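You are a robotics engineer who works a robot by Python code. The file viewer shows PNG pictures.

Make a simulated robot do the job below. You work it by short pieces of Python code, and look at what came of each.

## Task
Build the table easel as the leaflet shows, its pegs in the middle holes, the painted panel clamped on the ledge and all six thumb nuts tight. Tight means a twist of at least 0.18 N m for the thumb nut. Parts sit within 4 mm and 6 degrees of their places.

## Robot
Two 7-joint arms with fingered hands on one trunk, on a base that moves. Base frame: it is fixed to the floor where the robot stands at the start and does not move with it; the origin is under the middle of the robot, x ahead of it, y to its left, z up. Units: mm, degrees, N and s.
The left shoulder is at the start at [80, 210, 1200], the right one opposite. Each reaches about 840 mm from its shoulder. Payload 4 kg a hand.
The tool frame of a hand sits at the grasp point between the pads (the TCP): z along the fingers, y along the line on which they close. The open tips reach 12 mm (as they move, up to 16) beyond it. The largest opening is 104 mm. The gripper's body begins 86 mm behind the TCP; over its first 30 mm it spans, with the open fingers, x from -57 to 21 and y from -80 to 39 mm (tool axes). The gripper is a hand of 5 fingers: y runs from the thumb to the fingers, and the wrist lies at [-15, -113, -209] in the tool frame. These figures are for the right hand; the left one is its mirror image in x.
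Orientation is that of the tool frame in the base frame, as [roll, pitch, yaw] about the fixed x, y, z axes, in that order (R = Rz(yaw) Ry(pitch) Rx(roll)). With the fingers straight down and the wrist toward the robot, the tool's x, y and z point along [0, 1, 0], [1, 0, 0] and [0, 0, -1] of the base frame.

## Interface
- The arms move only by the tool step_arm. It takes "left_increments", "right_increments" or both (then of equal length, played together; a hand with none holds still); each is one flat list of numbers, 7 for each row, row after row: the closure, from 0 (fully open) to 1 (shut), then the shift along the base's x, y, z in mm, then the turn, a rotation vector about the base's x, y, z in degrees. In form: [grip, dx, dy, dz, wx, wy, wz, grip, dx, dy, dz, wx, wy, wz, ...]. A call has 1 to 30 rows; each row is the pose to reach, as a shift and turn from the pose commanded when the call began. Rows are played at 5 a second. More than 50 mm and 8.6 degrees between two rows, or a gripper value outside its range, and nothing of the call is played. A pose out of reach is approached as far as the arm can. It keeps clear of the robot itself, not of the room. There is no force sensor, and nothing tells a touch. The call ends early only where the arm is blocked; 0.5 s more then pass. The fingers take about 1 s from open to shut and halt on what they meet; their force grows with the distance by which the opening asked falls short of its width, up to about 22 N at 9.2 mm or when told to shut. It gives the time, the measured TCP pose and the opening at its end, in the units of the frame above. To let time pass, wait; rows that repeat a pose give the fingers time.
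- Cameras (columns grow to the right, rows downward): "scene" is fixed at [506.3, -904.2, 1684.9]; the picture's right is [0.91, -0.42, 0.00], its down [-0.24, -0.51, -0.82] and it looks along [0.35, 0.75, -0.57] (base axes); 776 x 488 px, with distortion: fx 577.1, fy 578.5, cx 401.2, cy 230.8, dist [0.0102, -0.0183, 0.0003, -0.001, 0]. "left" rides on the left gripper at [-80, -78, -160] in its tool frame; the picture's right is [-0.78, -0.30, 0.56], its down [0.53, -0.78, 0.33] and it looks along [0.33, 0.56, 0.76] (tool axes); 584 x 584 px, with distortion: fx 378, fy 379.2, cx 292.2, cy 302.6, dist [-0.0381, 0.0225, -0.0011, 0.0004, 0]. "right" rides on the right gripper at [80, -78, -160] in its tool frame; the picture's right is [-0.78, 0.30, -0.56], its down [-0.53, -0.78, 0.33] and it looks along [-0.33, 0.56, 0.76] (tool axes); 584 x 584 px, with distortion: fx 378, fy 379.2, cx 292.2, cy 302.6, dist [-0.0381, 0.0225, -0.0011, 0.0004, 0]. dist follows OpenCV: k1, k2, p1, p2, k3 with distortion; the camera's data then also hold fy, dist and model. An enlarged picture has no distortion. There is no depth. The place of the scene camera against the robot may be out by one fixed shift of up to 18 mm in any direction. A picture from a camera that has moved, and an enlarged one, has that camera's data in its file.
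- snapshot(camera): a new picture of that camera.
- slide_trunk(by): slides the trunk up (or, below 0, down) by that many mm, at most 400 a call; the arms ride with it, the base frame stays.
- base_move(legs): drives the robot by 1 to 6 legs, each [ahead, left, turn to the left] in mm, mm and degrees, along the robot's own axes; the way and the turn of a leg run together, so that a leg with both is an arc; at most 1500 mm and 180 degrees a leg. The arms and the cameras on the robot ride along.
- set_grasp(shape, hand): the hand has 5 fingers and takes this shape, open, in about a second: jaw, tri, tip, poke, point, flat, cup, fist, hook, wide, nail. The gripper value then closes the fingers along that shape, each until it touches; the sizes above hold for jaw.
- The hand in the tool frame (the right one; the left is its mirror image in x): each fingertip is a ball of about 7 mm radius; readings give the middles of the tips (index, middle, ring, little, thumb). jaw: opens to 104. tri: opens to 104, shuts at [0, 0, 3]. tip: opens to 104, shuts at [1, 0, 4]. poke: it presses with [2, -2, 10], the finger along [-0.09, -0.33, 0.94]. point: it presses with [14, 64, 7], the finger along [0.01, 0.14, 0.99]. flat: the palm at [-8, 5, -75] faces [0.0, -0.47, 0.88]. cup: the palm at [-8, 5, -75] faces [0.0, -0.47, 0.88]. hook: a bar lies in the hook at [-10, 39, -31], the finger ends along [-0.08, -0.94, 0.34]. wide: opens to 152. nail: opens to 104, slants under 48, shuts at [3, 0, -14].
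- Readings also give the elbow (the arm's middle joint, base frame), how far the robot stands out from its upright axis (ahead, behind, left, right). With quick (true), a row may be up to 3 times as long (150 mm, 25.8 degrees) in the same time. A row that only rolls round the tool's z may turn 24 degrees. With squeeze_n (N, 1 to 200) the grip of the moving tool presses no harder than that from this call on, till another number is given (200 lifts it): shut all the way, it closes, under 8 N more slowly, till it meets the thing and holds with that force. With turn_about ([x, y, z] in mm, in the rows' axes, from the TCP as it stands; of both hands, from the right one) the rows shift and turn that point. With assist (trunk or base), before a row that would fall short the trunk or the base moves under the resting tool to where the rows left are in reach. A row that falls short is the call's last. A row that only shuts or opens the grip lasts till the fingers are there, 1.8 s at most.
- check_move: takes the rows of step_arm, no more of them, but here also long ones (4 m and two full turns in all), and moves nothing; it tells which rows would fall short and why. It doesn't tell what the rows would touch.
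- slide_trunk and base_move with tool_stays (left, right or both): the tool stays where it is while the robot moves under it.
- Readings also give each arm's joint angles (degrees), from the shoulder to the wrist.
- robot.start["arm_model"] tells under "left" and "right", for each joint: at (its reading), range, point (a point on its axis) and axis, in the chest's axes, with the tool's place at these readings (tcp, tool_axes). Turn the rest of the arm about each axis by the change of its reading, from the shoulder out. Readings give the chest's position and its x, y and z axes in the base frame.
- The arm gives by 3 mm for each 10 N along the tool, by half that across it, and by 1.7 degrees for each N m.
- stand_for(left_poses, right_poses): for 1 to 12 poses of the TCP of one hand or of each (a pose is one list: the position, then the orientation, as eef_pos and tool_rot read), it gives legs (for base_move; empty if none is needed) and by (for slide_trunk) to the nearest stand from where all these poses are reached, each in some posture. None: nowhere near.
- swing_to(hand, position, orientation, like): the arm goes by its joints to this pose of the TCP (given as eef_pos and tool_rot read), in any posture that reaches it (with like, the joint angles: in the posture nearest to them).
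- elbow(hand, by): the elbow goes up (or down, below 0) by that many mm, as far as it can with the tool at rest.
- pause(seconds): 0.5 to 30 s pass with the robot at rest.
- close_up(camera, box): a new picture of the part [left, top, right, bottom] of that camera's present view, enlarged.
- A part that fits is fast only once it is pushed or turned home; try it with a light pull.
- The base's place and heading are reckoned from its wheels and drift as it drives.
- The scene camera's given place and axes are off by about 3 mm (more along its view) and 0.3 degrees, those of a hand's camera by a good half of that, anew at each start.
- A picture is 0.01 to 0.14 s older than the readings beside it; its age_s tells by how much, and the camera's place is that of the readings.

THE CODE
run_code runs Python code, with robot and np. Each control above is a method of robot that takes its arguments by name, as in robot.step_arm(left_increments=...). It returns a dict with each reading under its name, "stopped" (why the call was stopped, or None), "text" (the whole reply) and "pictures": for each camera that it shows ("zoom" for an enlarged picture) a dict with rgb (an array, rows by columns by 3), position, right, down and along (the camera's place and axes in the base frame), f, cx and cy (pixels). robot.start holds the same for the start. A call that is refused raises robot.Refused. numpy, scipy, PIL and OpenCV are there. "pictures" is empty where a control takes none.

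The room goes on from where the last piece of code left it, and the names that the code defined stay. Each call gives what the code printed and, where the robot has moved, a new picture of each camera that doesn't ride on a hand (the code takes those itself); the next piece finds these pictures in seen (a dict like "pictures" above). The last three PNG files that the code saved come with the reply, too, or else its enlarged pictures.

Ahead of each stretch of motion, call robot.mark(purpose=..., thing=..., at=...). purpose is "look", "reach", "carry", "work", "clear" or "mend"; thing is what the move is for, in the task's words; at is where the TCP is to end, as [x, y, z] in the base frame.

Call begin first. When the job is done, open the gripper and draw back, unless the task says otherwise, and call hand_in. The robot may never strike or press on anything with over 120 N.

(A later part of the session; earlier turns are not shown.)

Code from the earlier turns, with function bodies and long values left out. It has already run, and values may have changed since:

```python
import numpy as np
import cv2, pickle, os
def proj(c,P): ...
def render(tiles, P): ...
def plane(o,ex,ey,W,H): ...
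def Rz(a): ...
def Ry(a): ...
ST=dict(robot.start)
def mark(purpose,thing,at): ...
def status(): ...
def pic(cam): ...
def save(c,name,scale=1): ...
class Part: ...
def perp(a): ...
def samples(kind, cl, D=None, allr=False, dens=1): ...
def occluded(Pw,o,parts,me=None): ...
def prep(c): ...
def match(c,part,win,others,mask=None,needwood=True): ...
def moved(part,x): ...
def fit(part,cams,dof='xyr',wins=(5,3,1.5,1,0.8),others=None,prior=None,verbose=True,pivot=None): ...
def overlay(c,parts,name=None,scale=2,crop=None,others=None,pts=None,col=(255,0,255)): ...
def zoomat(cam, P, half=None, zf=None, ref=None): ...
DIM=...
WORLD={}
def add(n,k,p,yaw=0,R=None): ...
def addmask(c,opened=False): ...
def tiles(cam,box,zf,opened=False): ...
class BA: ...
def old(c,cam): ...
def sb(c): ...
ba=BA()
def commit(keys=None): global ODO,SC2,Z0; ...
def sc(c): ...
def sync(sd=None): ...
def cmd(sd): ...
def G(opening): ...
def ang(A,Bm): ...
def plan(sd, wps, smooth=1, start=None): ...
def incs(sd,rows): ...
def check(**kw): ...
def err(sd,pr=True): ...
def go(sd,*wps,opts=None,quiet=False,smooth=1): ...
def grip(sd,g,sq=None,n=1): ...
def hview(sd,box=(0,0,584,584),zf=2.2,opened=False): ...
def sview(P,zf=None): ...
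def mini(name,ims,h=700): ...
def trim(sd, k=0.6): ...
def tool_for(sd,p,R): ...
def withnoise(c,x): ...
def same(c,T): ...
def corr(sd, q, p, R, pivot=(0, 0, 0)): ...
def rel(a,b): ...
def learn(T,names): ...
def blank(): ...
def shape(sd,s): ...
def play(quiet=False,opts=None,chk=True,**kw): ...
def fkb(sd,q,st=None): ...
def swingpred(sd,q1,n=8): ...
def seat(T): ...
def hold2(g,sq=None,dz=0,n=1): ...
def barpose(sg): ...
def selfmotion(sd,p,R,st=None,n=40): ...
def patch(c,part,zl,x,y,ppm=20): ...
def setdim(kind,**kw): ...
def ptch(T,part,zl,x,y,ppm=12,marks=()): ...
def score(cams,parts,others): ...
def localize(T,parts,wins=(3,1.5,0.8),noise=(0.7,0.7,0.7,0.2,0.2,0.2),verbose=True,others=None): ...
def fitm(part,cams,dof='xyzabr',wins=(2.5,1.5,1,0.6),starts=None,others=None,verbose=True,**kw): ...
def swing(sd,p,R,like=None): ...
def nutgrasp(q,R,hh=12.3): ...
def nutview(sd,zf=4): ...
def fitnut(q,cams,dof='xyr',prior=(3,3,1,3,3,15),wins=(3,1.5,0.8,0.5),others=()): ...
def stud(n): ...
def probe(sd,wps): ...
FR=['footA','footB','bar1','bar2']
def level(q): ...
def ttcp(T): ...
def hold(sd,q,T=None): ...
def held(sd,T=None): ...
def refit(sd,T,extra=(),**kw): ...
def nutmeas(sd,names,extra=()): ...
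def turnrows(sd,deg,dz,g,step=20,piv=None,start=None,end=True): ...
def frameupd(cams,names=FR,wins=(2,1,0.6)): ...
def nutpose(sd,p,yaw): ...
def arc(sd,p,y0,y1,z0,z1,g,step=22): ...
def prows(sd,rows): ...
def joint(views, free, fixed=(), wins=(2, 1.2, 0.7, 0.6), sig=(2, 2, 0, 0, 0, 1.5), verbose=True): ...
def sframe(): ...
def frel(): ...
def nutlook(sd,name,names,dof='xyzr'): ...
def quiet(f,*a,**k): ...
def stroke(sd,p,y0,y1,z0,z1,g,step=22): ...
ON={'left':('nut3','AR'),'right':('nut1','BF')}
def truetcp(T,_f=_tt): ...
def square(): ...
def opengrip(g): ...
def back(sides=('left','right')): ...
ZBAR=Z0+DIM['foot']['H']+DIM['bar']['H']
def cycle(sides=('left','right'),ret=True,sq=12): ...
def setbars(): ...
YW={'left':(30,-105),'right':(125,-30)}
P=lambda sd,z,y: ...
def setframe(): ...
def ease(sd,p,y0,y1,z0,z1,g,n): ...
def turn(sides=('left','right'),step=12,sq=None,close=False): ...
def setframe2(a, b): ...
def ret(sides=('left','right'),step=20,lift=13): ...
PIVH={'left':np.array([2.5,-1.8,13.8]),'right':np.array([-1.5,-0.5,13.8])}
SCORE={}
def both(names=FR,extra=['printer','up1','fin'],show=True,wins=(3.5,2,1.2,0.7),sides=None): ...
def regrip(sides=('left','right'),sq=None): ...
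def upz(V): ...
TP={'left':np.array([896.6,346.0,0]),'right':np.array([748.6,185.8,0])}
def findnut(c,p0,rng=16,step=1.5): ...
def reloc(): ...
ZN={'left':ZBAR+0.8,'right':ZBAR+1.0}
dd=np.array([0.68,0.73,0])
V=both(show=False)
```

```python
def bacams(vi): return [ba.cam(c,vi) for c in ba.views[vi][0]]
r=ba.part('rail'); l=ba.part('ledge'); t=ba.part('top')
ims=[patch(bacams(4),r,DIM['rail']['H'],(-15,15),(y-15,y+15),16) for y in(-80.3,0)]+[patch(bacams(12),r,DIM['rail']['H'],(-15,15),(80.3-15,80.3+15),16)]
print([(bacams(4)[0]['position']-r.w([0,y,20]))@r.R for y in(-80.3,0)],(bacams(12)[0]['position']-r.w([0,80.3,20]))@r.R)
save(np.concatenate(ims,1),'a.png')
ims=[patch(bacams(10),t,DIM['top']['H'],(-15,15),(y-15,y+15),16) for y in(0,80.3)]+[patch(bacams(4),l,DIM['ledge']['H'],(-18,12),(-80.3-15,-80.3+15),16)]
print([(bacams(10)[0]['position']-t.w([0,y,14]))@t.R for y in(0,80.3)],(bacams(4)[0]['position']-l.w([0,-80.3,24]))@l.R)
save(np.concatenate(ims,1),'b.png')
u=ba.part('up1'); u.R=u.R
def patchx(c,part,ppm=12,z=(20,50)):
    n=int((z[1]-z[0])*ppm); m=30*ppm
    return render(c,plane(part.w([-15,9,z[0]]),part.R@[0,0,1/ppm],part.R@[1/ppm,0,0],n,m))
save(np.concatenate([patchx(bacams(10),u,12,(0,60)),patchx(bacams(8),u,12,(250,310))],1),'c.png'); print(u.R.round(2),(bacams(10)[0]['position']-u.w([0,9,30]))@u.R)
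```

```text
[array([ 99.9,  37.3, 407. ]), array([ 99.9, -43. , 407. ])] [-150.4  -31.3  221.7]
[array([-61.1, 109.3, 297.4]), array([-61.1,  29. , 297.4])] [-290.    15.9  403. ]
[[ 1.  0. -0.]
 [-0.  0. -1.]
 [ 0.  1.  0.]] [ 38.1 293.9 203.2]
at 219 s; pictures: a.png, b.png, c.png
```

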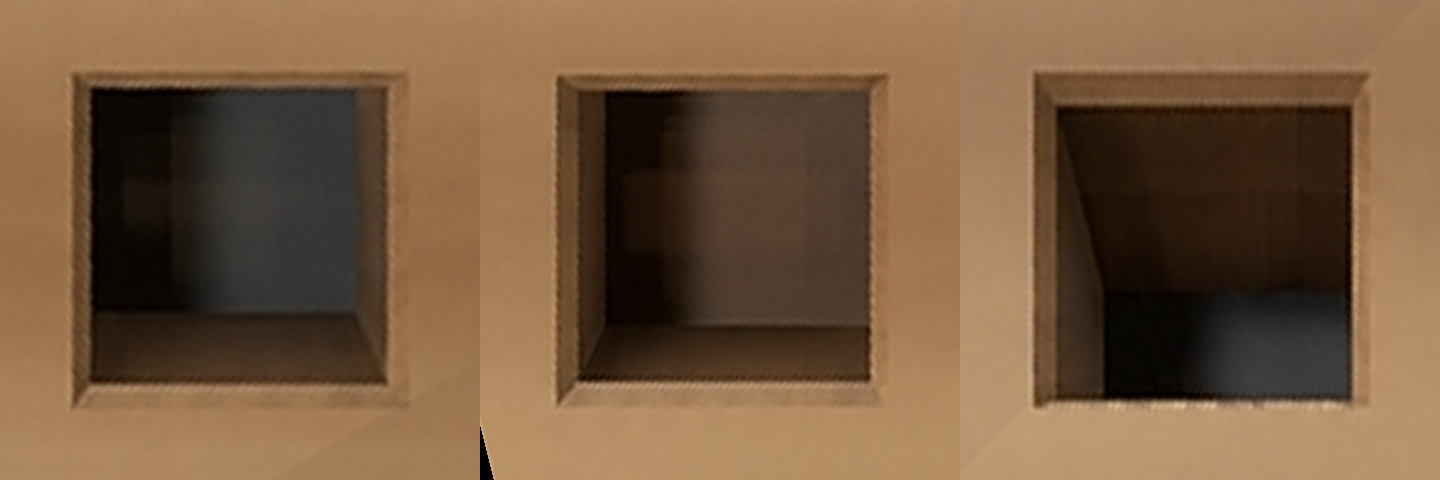

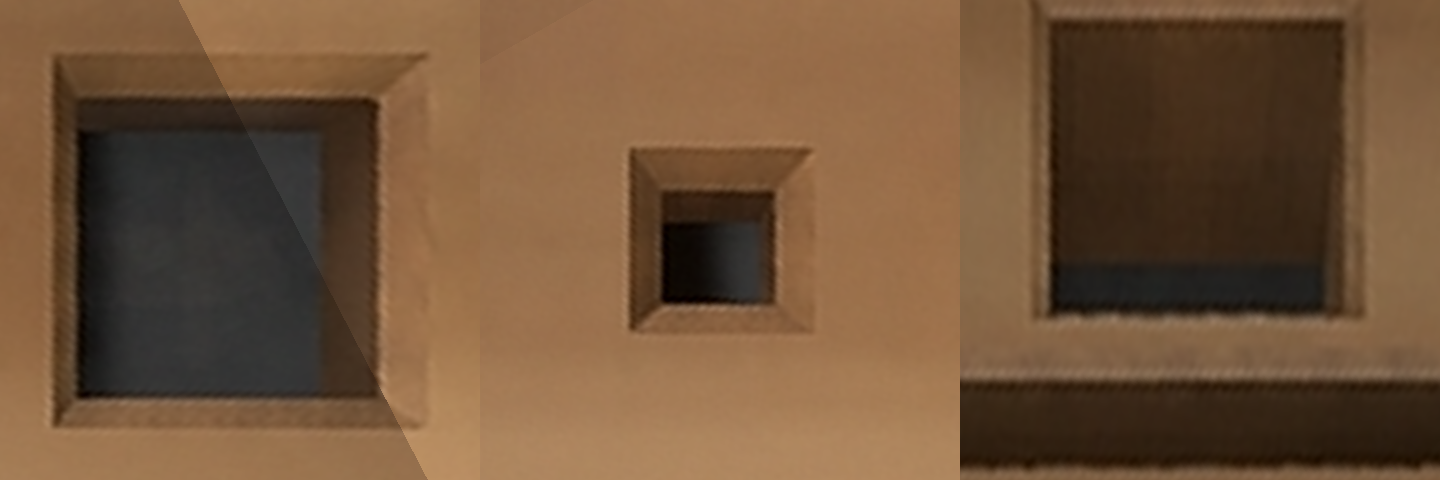

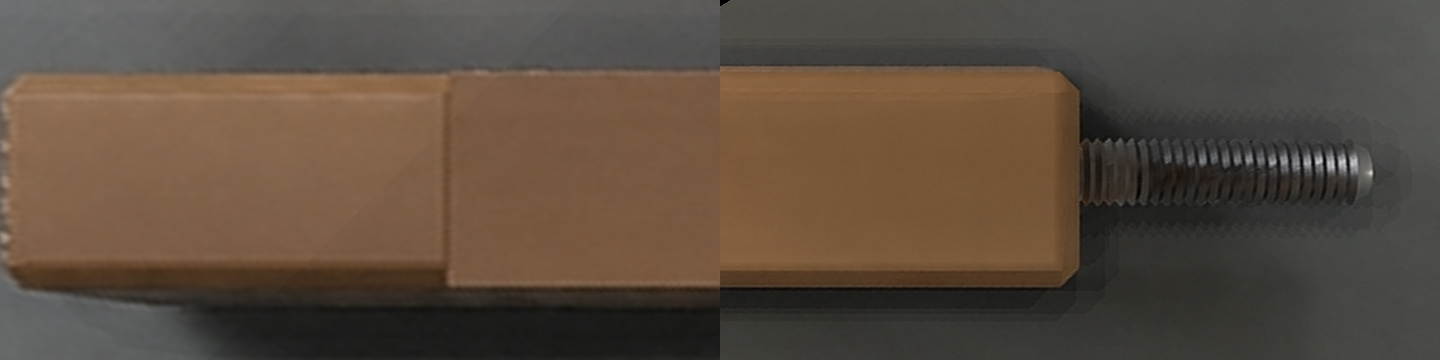

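```python
mark('mend','easel base frame',cmd('left')[0])
play(quiet=True,**{sd:[(cmd(sd)[0]-sg*dd*1.6,cmd(sd)[1],1.0)] for sd,sg in(('left',1),('right',-1))})
YW={'left':(-108,30),'right':(-30,125)}   # ret goes from [1] to [0]
def ret(sides=('left','right'),step=20,lift=13):
    n=int(np.ceil(max(abs(YW[sd][0]-YW[sd][1]) for sd in sides)/step))+1; K={}
    for sd in sides:
        p,R=cmd(sd); piv=p+R@PIVH[sd]
        K[sd]=[(p,R,G(31)),(p+[0,0,lift*0.6],R,G(31)),(p+[0,0,lift],R,G(35))]+ease(sd,piv,YW[sd][1],YW[sd][0],piv[2]+lift,piv[2]+lift,G(35),n)
    play(quiet=True,**K)
ret(); reloc(); V=both(); print(rel(WORLD['footA'],WORLD['bar1']),rel(WORLD['footB'],WORLD['bar2']))
```

```text
left [897.1 349.2 842. ] 21.0; right [750.6 184.8 842.2] 23.0; frame ([3.68, -161.51, 0.0], [0.0, 0.0, -0.04]) bars 0.76 1.11 A -0.51
  left stud [894.9 346.8] gap 1.21 dxy [-0.1  0.3] yaw 21.8 sc 72 hand [ 1.6 -2.7 26. ] off [-1.2 -0.  -0.4] open 35.3
  right stud [748.7 186.6] gap 1.02 dxy [-0. -0.] yaw 27.3 sc 78 hand [ 1.4  1.1 25.5] off [-2.5 -0.4 -1.2] open 34.8
([75.76, -80.26, 29.84], [0.0, 0.0, 1.27]) ([-76.74, 80.39, 29.84], [0.0, 0.0, 1.67])
at 223 s; pictures: scene, a.png
```

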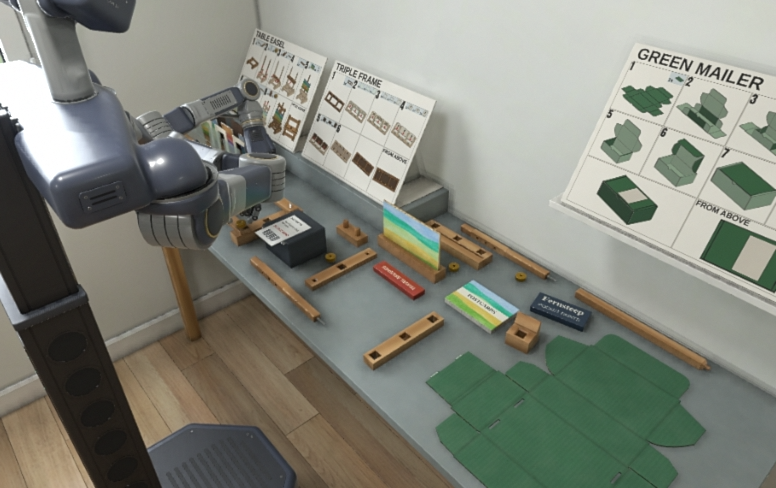

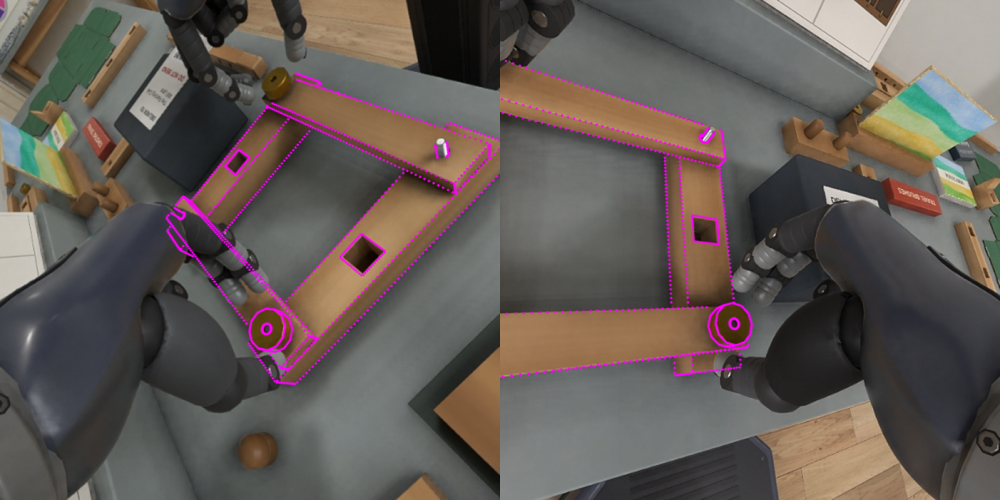

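```python
for T in V: quiet(seat,T)
ZN={'left':ZBAR+1.0,'right':ZBAR+1.0}
regrip()
def twist(d,step=7,shift=None,piv=None):
    K={}
    for sd,deg in d.items():
        p,R=cmd(sd); c=p+R@(PIVH[sd] if piv is None else piv[sd]); n=max(2,int(np.ceil(max(map(abs,d.values()))/step))); s=np.zeros(3) if shift is None else np.r_[shift[sd][:2],0]
        K[sd]=[(c+s*i/n+Rz(deg*i/n)@(p-c),Rz(deg*i/n)@R,1.0) for i in range(1,n+1)]
    play(quiet=True,**K)
def inhand(V): return {T[0]['cam']:(WORLD[ON[T[0]['cam']][0]].p-ttcp(T)[0])@ttcp(T)[1] for T in V}
def corners():
    A,Bf,b1,b2=[WORLD[n] for n in FR]
    out={}
    for nm,f,b,sx,sy in(('AR',A,b1,1,1),('BR',Bf,b1,1,-1),('AF',A,b2,-1,1),('BF',Bf,b2,-1,-1)):
        e=(f.w([sx*74.2,0,0])-b.w([0,sy*80.3,0]))[:2]; out[nm]=(round(b.yaw()-f.yaw(),2),e.round(1).tolist())
    print('  corners',out)
V=both(show=False); corners(); ih=inhand(V)
twist({'left':50,'right':50},piv=ih)
V=both(); corners()
```

```text
frame ([4.15, -161.61, 0.0], [0.0, 0.0, -0.04]) bars 1.11 0.86 A -0.59
  left stud [895.2 346.3] gap 1.10 dxy [0.7 0.3] yaw 21.7 sc 53 hand [ 3.1 -2.6 12.7] off [ 0.2 -0.6 -1. ] open 17.1
  right stud [749.3 186.3] gap 1.09 dxy [0.  0.3] yaw 26.9 sc 52 hand [-1.4  0.7 14. ] off [-0.6  1.2  0.2] open 14.8
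  corners {'AR': (np.float64(1.7), [0.8, 0.5]), 'BR': (np.float64(1.74), [0.1, -0.7]), 'AF': (np.float64(1.44), [0.2, 0.2]), 'BF': (np.float64(1.48), [0.3, -0.8])}
frame ([2.57, -160.94, 0.0], [0.0, 0.0, -0.79]) bars 1.89 2.02 A 0.9
  left stud [894.2 346.3] gap 1.32 dxy [ 0.2 -0. ] yaw 13.4 sc 44 hand [ 2.  -3.5 12.6] off [ 0.3 -1.1 -0.9] open 13.6
  right stud [750.9 184.1] gap 1.87 dxy [-0.7 -1.3] yaw 7.8 sc 50 hand [-3.   0.2 13.5] off [ 0.2 -1.2  0.6] open 14.0
  corners {'AR': (np.float64(0.99), [-0.6, 0.6]), 'BR': (np.float64(1.78), [-0.8, -0.8]), 'AF': (np.float64(1.12), [0.8, -2.1]), 'BF': (np.float64(1.91), [0.2, -1.5])}
at 228 s; pictures: scene, a.png
```

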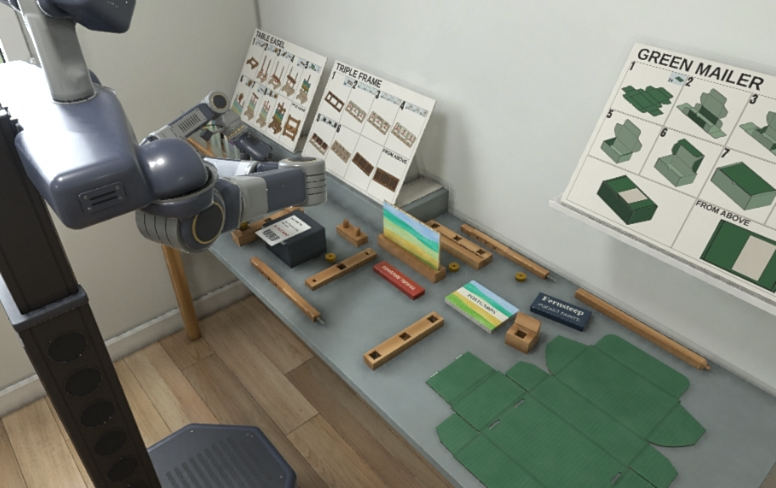

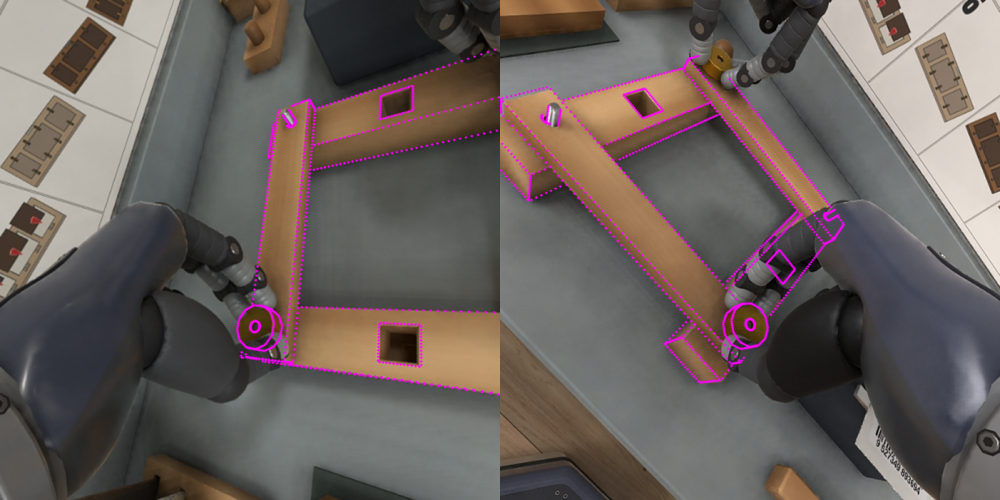

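```python
def partres(V,names,win=1.0):
    for T in V:
        o={}
        for n in names:
            e=[]
            for c in T:
                m=match(c,WORLD[n],win,list(WORLD.values()))
                if m: e+=list(np.abs(((proj(c,WORLD[n].w(m['P']))-m['m'])*m['n']).sum(1)/m['ppm']))
            if e: o[n]=(len(e),round(float(np.median(e)),2))
        print('  ',T[0]['cam'],o)
SS=sframe()
for k in range(2):
    quiet(setbars); V=joint(V+[SS],FR,['printer','up1','fin'],wins=(2.5,2,1.5,1,0.7,0.6),sig=(3,3,0,0,0,2),verbose=False)[:2]; frel(); corners(); partres(V+[SS],FR+['printer','up1','fin']); print([T[0]['x'].round(1) for T in V])
blank()
```

```text
frame ([2.71, -161.52, 0.0], [0.0, 0.0, -0.3]) bars 1.98 1.81 A 0.65
  corners {'AR': (np.float64(1.33), [0.2, 0.7]), 'BR': (np.float64(1.63), [-0.8, -0.7]), 'AF': (np.float64(1.15), [0.6, -0.2]), 'BF': (np.float64(1.45), [0.1, -0.8])}
   left {'footA': (196, 0.07), 'footB': (179, 0.08), 'bar1': (302, 0.07), 'printer': (48, 0.6)}
   right {'footA': (236, 0.06), 'footB': (164, 0.09), 'bar1': (199, 0.1), 'bar2': (229, 0.03), 'printer': (58, 0.25), 'up1': (33, 0.24)}
   scene {'footA': (5, 0.28), 'footB': (168, 0.18), 'bar1': (50, 0.15), 'bar2': (82, 0.32), 'printer': (164, 0.13), 'up1': (7, 0.13)}
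[array([-2.2,  0.5, -0.4,  0.1, -0.1, -0. ]), array([ 1.6,  0.6, -0.5,  0.1,  0. , -0.1])]
frame ([2.7, -161.53, 0.0], [0.0, 0.0, -0.29]) bars 1.98 1.8 A 0.65
  corners {'AR': (np.float64(1.33), [0.2, 0.7]), 'BR': (np.float64(1.62), [-0.8, -0.7]), 'AF': (np.float64(1.15), [0.7, -0.3]), 'BF': (np.float64(1.44), [0.1, -0.9])}
   left {'footA': (196, 0.07), 'footB': (179, 0.07), 'bar1': (302, 0.07), 'printer': (48, 0.61)}
   right {'footA': (236, 0.06), 'footB': (164, 0.08), 'bar1': (199, 0.09), 'bar2': (229, 0.03), 'printer': (57, 0.26), 'up1': (33, 0.22)}
   scene {'footA': (5, 0.23), 'footB': (168, 0.18), 'bar1': (50, 0.15), 'bar2': (83, 0.3), 'printer': (164, 0.13), 'up1': (7, 0.13)}
[array([-2.1,  0.5, -0.4,  0.1, -0.1, -0. ]), array([ 1.6,  0.6, -0.5,  0.1,  0.1, -0.1])]
at 228 s; pictures: z.png
```

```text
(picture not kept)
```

```python
def fr(sides=('left','right'),show=False,wins=(2.5,2,1.5,1,0.7,0.6),nuts=True,names=FR):
    V=[hview(sd) for sd in sides]; SS=sframe()
    for k in range(2):
        quiet(setbars); V=joint(V+[SS],names,['printer','up1','fin'] if k==0 else ['printer'],wins=wins,sig=(3,3,0,0,0,2),verbose=False)[:len(sides)]
    frel(); corners(); out=[]
    for sd,T in zip(sides,V):
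        if nuts:
            n,sn=ON[sd]; sp=stud(sn); z=[same(c,T) for c in nutview(sd)]; q0=Part(n,'nut',[sp[0],sp[1],ZN[sd]])
            q=quiet(fitnut,q0,z,'xyzr',prior=(0.25,0.25,1.5,1,1,15),wins=(2,1,0.6)); WORLD[n]=q; p,R=ttcp(T); SCORE[sd]=score(z,[q],[])
            ty=np.degrees(np.arctan2(R[1,1],R[0,1]))
            print(' ',sd,'stud',sp[:2].round(1),'gap %.2f'%(q.p[2]-ZBAR),'nut-foot %.1f'%((q.yaw()-WORLD['foot'+sn[0]].yaw())%30),'nut-hand %.1f'%((q.yaw()-ty)%30),'handyaw %.1f'%ty,'sc',round(SCORE[sd]),'hand',((q.p-p)@R).round(1),'off',(p-cmd(sd)[0]).round(1),'open',ST[sd+'_opening'])
        out.append(overlay(same(pic(sd),T),[WORLD[k] for k in FR],scale=1.2))
    if show: mini('a.png',out,500)
    else: blank()
    return V
def corners():
    A,Bf,b1,b2=[WORLD[n] for n in FR]; out=''
    for nm,f,b,sx,sy in(('AR',A,b1,1,1),('BR',Bf,b1,1,-1),('AF',A,b2,-1,1),('BF',Bf,b2,-1,-1)):
        e=(f.w([sx*74.2,0,0])-b.w([0,sy*80.3,0]))[:2]; out+=' %s %.2f (%.1f,%.1f)'%(nm,b.yaw()-f.yaw(),*e)
    print('  corners',out)
def nudge(dl,dr):
    play(quiet=True,**{sd:[(cmd(sd)[0]+np.r_[d,0][:3]*k,cmd(sd)[1],1.0) for k in(0.5,1,1)] for sd,d in(('left',np.array(dl,float)),('right',np.array(dr,float)))})
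nudge([1.7,0.3],[-1.7,-0.3]); WORLD['footA'].p[0]+=1.3; WORLD['footB'].p[0]-=1.3
V=fr()
```

```text
frame ([0.22, -162.05, 0.0], [0.0, 0.0, 0.06]) bars 1.09 0.92 A 0.61
  corners  AR 0.48 (0.3,0.7) BR 0.42 (-0.8,-0.7) AF 0.31 (0.5,0.4) BF 0.25 (-0.1,-1.2)
  left stud [897.1 347. ] gap 0.84 nut-foot 16.1 nut-hand 15.0 handyaw -58.3 sc 45 hand [ 3.1 -2.6 13.6] off [-0.2 -0.6 -0.4] open 13.6
  right stud [750.6 183.3] gap 1.99 nut-foot 10.9 nut-hand 21.6 handyaw 19.9 sc 51 hand [-4.   1.  13.9] off [0.9 0.6 1.1] open 14.0
at 228 s; pictures: scene, z.png
```

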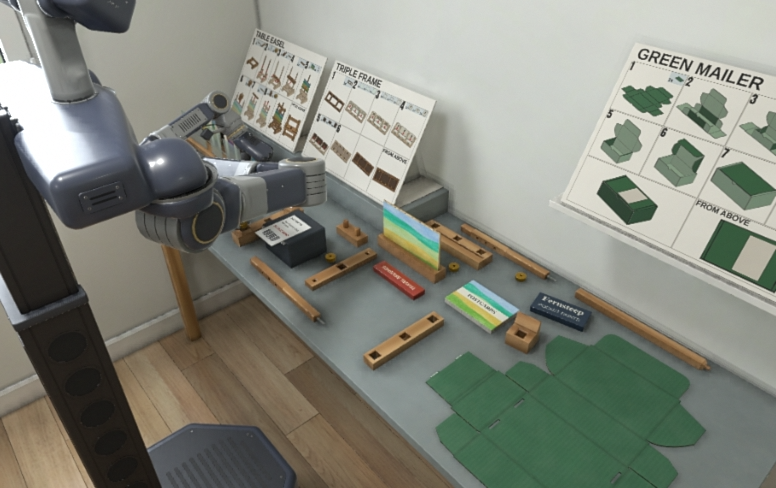

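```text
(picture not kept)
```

```python
nudge([0.4,-1.1],[-0.4,1.3]); V=fr()
```

```text
frame ([-0.99, -162.02, 0.0], [0.0, 0.0, 0.03]) bars 0.38 0.14 A 0.29
  corners  AR 0.09 (0.3,0.7) BR 0.06 (-0.9,-0.7) AF -0.14 (0.6,0.4) BF -0.17 (0.0,-1.1)
  left stud [898.6 346.8] gap 0.76 nut-foot 15.8 nut-hand 14.2 handyaw -58.1 sc 46 hand [ 3.8 -2.5 13.6] off [ 0.2  0.1 -0.4] open 13.6
  right stud [750. 184.] gap 1.74 nut-foot 11.0 nut-hand 21.4 handyaw 20.0 sc 50 hand [-4.4  0.9 13.8] off [0.6 0.3 0.8] open 14.6
at 229 s; pictures: scene, z.png
```

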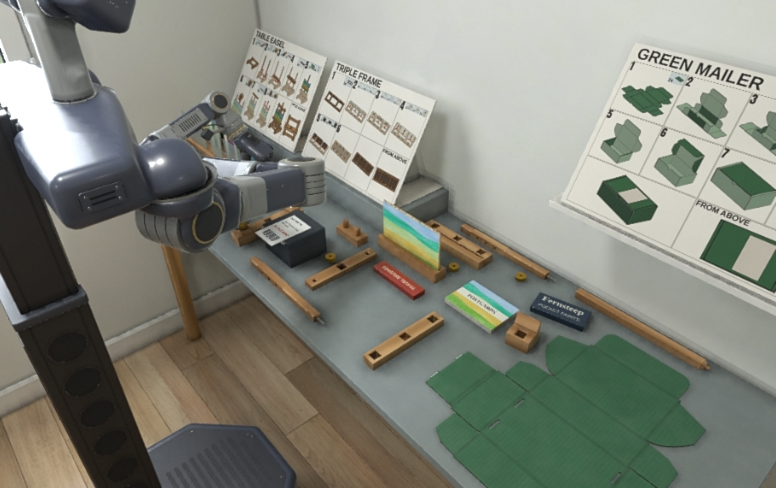

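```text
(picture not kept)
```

```python
nudge([0,-1.8],[0,1.8]); V=fr()
```

```text
frame ([-1.14, -161.95, 0.0], [0.0, 0.0, -0.04]) bars -0.95 -1.07 A -0.92
  corners  AR -0.02 (0.3,0.8) BR 0.02 (-0.8,-0.6) AF -0.15 (0.7,0.6) BF -0.11 (-0.0,-0.7)
  left stud [901.  345.2] gap 0.82 nut-foot 13.5 nut-hand 10.7 handyaw -58.1 sc 46 hand [ 6.1 -1.4 13.5] off [ 0.  -0.1 -0.4] open 13.7
  right stud [748.8 185.8] gap 1.60 nut-foot 9.9 nut-hand 18.9 handyaw 20.0 sc 49 hand [-4.2  0.7 13.8] off [-0.3  0.1  0.6] open 14.4
at 230 s; pictures: scene, z.png
```

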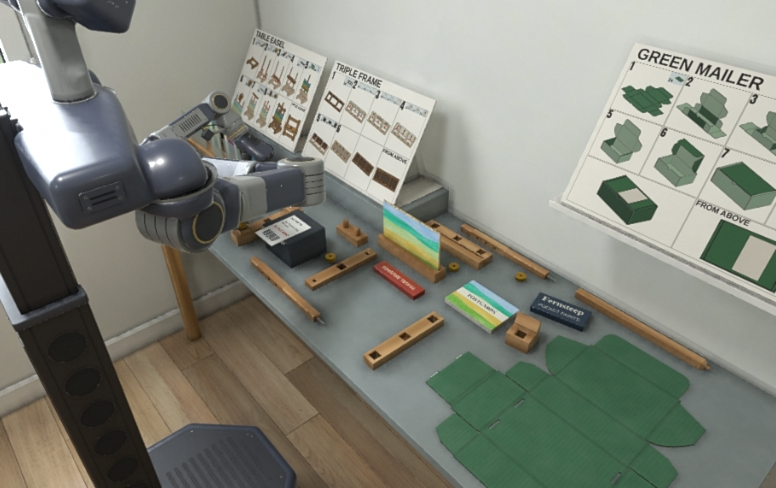

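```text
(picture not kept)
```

```python
def holeview(T,sn,bar):
    sd=T[0]['cam']; p=stud(sn); p[2]=ZBAR; z=same(zoomat(sd,[p+[0,0,4]],zf=6,ref=same(pic(sd),T)),T)
    f=WORLD['foot'+sn[0]]; sx=1 if sn[1]=='R' else -1
    im=patch(z,f,DIM['foot']['H']+DIM['bar']['H'],(sx*74.2-22,sx*74.2+22),(-22,22),14).copy()
    cv2.circle(im,(308,308),42,(255,0,255),1); print(sn,'cam dir',((z['position']-p)@f.R).round())
    return im
save(np.concatenate([holeview(V[0],'BR','bar1'),holeview(V[1],'AF','bar2')],1),'a.png')
```

```text
BR cam dir [-113.  179.  176.]
AF cam dir [-105. -109.  174.]
at 230 s; pictures: a.png
```

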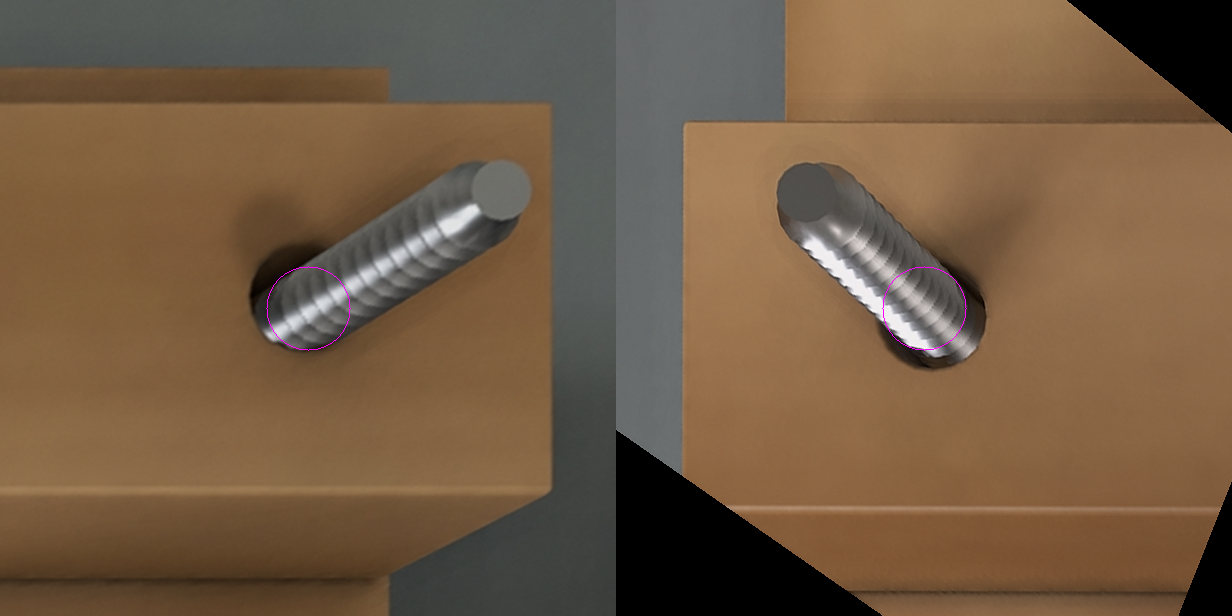

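```python
PIVH={'left':np.array([0.8,-1.8,13.6]),'right':np.array([-0.5,-0.6,13.6])}
YW={'left':(-15,-58),'right':(65,20)}
ret(); V=fr()
```

```text
frame ([-1.58, -162.07, 0.0], [0.0, 0.0, -0.01]) bars -1.29 -1.55 A -1.21
  corners  AR -0.09 (0.4,0.8) BR -0.08 (-1.0,-0.7) AF -0.34 (0.8,0.5) BF -0.33 (0.1,-1.0)
  left stud [901.8 344.7] gap 0.92 nut-foot 10.6 nut-hand 24.7 handyaw -15.3 sc 80 hand [ 4.3  1.5 27.4] off [ 1.5 -0.6  0.5] open 34.6
  right stud [748.4 185.8] gap 1.10 nut-foot 10.5 nut-hand 4.5 handyaw 64.8 sc 65 hand [-3.5 -2.8 28. ] off [0.2 0.3 1.3] open 34.1
at 233 s; pictures: scene, z.png
```

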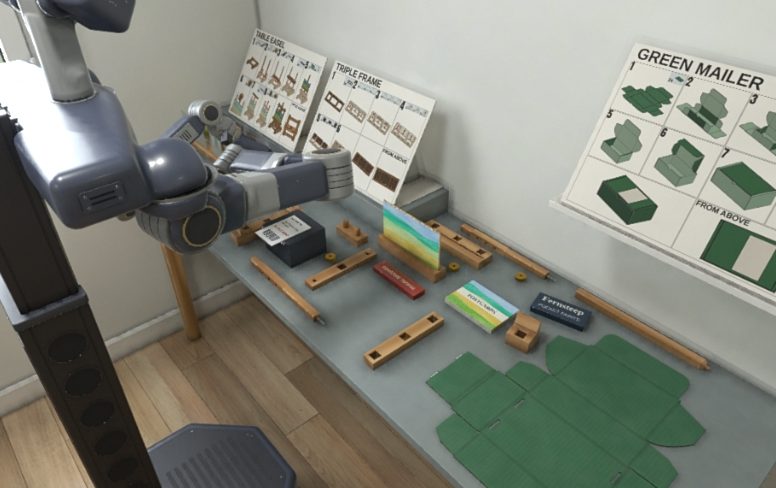

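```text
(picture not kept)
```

```python
for T in V: quiet(seat,T)
ZN={'left':ZBAR+1.0,'right':ZBAR+1.0}
mark('work','thumb nuts',cmd('left')[0])
regrip(); twist({'left':-60,'right':-60},shift={'left':-dd*0.4,'right':dd*0.4}); V=fr(show=True); print(ST['left_fingertips'],ST['right_fingertips'])
```

```text
frame ([0.1, -162.12, 0.0], [0.0, 0.0, 0.01]) bars -1.65 -1.74 A -1.46
  corners  AR -0.19 (0.2,0.8) BR -0.20 (0.8,-0.7) AF -0.28 (-0.7,0.9) BF -0.30 (0.2,-0.7)
  left stud [902.8 343.6] gap 1.05 nut-foot 28.8 nut-hand 11.9 handyaw -74.6 sc 48 hand [ 2.1 -0.9 12.3] off [-0.5 -0.  -1.2] open 14.6
  right stud [750.4 185.3] gap 1.31 nut-foot 27.5 nut-hand 20.7 handyaw 5.4 sc 56 hand [-2.3  0.5 13. ] off [-0.2  0.9 -0.2] open 13.4
[[-10.4, 12.8, 3.7], [10.5, 14.1, 4.2], [25.2, -3.5, -66.0], [36.6, -5.0, -70.1], [-4.3, -15.5, 0.8]] [[9.0, 11.5, 4.2], [-10.3, 14.6, 3.9], [-24.8, -3.7, -64.8], [-36.9, -5.2, -70.8], [-4.0, -17.4, 2.4]]
at 237 s; pictures: scene, a.png
```

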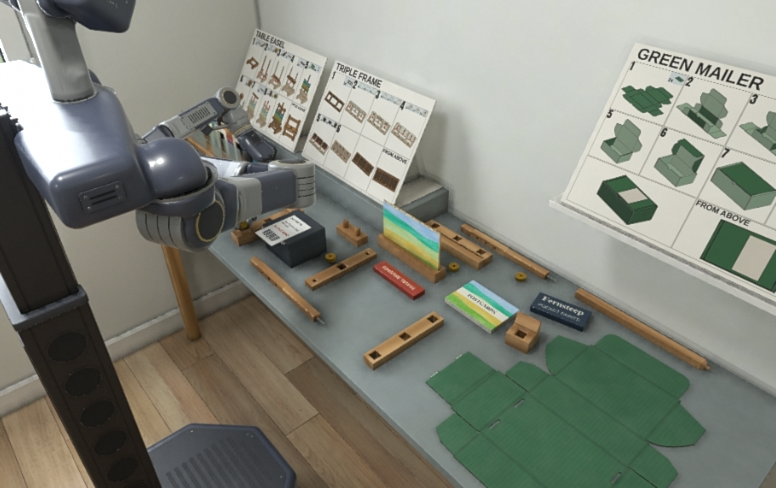

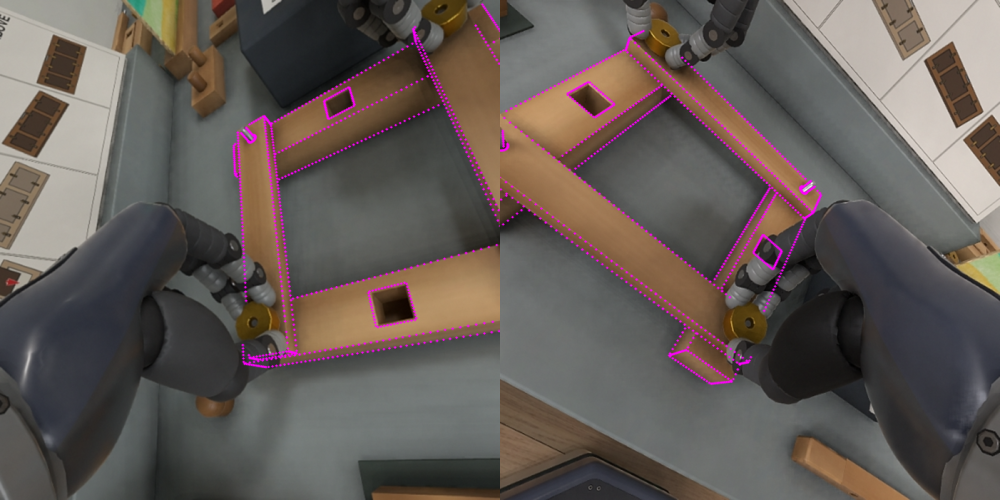

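```python
import inspect
names=[k for k,v in globals().items() if callable(v) and getattr(v,'__module__',None) in (None,'__main__','builtins',globals().get('__name__')) and hasattr(v,'__code__')]
print(len(names))
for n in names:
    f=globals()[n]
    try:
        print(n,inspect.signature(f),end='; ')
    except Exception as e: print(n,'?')
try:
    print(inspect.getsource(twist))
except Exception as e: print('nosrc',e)
status()
blank()
```

```text
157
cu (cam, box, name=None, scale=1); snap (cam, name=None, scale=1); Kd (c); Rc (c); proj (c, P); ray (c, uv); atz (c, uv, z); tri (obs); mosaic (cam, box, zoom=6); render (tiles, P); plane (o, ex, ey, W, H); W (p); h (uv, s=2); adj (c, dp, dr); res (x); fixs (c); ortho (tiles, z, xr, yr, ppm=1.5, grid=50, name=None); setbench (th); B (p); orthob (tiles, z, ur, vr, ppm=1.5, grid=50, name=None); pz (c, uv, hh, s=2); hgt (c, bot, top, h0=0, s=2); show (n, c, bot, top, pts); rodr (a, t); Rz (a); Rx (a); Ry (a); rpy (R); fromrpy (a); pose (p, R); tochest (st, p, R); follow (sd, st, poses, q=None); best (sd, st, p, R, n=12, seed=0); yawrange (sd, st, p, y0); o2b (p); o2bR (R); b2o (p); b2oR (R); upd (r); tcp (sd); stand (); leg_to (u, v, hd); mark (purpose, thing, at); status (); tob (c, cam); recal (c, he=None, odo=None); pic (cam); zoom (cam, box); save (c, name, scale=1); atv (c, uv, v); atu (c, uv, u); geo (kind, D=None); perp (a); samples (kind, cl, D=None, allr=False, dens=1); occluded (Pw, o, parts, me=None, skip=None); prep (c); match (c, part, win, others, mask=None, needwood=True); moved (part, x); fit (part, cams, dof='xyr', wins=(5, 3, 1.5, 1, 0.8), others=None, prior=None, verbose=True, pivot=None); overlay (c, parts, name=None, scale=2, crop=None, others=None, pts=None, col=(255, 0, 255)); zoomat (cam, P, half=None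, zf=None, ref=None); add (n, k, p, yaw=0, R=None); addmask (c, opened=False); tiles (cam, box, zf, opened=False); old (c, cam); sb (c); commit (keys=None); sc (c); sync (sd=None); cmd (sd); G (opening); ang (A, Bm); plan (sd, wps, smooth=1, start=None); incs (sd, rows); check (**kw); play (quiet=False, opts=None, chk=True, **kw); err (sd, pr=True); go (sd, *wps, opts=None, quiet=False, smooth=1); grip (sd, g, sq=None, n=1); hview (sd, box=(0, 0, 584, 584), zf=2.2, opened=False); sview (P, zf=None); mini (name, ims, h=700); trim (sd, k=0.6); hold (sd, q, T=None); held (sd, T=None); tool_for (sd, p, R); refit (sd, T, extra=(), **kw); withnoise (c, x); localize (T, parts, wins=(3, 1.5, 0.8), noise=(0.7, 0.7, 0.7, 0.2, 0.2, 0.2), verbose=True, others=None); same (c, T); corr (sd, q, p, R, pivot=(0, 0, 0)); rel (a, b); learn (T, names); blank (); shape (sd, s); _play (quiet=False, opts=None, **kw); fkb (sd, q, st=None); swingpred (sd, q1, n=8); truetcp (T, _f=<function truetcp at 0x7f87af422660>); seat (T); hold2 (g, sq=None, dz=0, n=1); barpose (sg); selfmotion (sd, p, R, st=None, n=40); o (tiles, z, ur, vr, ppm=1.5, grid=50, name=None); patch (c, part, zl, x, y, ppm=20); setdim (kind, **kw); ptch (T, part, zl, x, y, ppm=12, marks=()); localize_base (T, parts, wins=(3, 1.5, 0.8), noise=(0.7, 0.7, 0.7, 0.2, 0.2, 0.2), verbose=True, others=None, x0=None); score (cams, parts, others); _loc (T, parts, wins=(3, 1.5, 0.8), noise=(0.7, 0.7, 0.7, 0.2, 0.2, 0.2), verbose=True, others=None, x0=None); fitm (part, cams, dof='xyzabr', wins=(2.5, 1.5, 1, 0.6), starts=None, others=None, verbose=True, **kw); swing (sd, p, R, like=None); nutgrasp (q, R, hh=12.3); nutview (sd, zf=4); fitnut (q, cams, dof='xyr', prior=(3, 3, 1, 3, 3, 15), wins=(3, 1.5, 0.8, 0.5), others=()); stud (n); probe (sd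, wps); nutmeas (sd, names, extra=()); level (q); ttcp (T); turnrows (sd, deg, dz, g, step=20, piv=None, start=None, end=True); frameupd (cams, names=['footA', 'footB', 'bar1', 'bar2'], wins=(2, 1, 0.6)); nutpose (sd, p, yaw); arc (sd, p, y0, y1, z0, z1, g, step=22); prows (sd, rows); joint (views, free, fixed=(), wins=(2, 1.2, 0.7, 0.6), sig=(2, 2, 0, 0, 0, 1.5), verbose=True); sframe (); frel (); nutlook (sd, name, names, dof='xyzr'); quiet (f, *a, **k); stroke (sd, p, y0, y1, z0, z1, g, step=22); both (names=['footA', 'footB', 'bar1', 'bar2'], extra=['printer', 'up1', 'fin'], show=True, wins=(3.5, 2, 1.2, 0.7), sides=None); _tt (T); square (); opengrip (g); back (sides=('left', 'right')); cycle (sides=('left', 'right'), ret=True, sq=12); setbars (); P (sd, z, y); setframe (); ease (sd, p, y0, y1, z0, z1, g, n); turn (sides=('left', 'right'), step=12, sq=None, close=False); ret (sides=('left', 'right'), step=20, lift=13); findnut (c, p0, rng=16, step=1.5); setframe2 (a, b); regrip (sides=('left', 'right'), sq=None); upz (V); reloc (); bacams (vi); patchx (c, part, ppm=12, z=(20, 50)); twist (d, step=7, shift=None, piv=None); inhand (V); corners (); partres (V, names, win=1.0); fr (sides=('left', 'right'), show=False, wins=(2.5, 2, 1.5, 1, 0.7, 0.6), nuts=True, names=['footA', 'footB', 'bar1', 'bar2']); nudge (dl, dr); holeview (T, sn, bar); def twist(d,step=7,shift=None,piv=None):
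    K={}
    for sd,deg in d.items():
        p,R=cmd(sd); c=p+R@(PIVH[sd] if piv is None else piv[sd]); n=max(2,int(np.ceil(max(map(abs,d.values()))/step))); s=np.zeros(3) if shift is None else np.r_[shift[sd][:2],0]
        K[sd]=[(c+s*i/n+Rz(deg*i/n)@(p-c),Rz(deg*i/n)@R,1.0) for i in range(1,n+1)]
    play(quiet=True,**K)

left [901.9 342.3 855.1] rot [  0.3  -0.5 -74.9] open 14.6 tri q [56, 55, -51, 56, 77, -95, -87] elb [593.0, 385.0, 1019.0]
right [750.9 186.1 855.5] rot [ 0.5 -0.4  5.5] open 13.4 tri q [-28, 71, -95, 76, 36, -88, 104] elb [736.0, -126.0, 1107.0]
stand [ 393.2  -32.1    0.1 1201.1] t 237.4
at 237 s; pictures: z.png
```

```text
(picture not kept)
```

```python
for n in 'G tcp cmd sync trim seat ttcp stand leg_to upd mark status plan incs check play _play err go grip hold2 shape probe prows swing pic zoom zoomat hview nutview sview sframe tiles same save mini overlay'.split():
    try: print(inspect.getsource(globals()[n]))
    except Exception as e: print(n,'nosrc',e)
blank()
```

```text
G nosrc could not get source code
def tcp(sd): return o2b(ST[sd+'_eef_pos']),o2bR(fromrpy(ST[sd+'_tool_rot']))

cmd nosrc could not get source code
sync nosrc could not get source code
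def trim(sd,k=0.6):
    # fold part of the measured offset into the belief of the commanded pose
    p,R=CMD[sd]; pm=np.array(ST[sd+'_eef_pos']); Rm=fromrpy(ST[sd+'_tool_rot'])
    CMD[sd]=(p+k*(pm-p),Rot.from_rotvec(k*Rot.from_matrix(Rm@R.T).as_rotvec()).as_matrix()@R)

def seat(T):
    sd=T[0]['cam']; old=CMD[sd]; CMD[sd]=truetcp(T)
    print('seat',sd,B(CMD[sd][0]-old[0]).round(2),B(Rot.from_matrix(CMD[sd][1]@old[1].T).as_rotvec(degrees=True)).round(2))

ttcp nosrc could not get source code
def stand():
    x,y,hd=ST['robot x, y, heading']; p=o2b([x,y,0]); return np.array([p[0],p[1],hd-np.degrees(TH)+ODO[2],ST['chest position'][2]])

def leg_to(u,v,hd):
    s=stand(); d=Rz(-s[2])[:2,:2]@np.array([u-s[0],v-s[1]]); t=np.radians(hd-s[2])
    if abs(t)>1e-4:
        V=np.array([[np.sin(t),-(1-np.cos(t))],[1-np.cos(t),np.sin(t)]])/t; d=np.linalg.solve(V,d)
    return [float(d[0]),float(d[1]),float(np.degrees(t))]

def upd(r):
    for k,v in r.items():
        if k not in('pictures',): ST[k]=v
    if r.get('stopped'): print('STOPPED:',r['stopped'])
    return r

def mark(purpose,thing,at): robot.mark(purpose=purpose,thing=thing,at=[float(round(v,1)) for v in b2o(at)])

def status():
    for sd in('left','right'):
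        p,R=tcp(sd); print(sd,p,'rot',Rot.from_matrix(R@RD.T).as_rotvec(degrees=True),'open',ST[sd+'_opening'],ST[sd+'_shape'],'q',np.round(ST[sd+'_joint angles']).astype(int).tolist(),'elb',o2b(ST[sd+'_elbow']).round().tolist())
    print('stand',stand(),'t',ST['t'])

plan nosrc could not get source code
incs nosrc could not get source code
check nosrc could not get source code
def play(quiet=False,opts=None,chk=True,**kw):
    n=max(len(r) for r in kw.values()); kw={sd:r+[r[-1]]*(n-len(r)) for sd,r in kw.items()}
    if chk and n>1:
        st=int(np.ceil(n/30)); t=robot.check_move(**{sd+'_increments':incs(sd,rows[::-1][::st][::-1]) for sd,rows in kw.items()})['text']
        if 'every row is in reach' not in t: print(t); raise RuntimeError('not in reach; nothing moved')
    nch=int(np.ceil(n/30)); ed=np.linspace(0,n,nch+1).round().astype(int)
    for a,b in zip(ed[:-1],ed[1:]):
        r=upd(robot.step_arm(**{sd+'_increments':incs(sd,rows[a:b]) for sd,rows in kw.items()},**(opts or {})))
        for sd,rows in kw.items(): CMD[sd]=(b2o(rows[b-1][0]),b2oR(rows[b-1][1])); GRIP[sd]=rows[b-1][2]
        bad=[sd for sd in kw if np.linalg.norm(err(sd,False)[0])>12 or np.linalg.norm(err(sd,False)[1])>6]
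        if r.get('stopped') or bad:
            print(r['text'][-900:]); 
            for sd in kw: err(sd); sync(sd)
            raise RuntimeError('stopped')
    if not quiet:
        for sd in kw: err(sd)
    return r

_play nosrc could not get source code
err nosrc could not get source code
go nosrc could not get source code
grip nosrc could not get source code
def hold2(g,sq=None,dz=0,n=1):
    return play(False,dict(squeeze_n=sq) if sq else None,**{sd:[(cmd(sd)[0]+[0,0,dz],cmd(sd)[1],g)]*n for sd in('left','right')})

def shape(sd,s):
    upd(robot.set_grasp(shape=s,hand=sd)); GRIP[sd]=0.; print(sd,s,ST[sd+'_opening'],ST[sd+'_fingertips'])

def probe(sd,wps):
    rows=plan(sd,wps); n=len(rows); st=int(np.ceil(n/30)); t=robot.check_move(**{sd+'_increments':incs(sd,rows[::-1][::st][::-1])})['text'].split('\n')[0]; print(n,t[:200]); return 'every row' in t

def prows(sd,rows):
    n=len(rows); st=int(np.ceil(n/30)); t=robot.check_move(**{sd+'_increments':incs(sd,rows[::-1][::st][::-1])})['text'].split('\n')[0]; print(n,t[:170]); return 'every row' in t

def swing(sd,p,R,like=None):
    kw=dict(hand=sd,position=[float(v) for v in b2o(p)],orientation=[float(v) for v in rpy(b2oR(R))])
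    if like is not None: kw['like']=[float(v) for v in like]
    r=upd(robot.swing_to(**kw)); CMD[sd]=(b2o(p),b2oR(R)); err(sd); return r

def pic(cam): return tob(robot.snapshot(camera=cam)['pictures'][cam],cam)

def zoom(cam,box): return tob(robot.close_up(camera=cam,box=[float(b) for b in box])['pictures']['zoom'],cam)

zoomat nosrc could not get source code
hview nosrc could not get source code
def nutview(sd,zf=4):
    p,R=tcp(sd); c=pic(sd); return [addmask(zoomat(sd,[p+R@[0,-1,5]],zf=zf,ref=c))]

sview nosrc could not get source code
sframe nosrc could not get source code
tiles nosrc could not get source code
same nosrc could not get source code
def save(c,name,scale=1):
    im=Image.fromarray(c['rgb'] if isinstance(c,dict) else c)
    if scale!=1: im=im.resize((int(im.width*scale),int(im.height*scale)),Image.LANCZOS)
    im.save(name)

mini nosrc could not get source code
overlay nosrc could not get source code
at 237 s; pictures: z.png
```

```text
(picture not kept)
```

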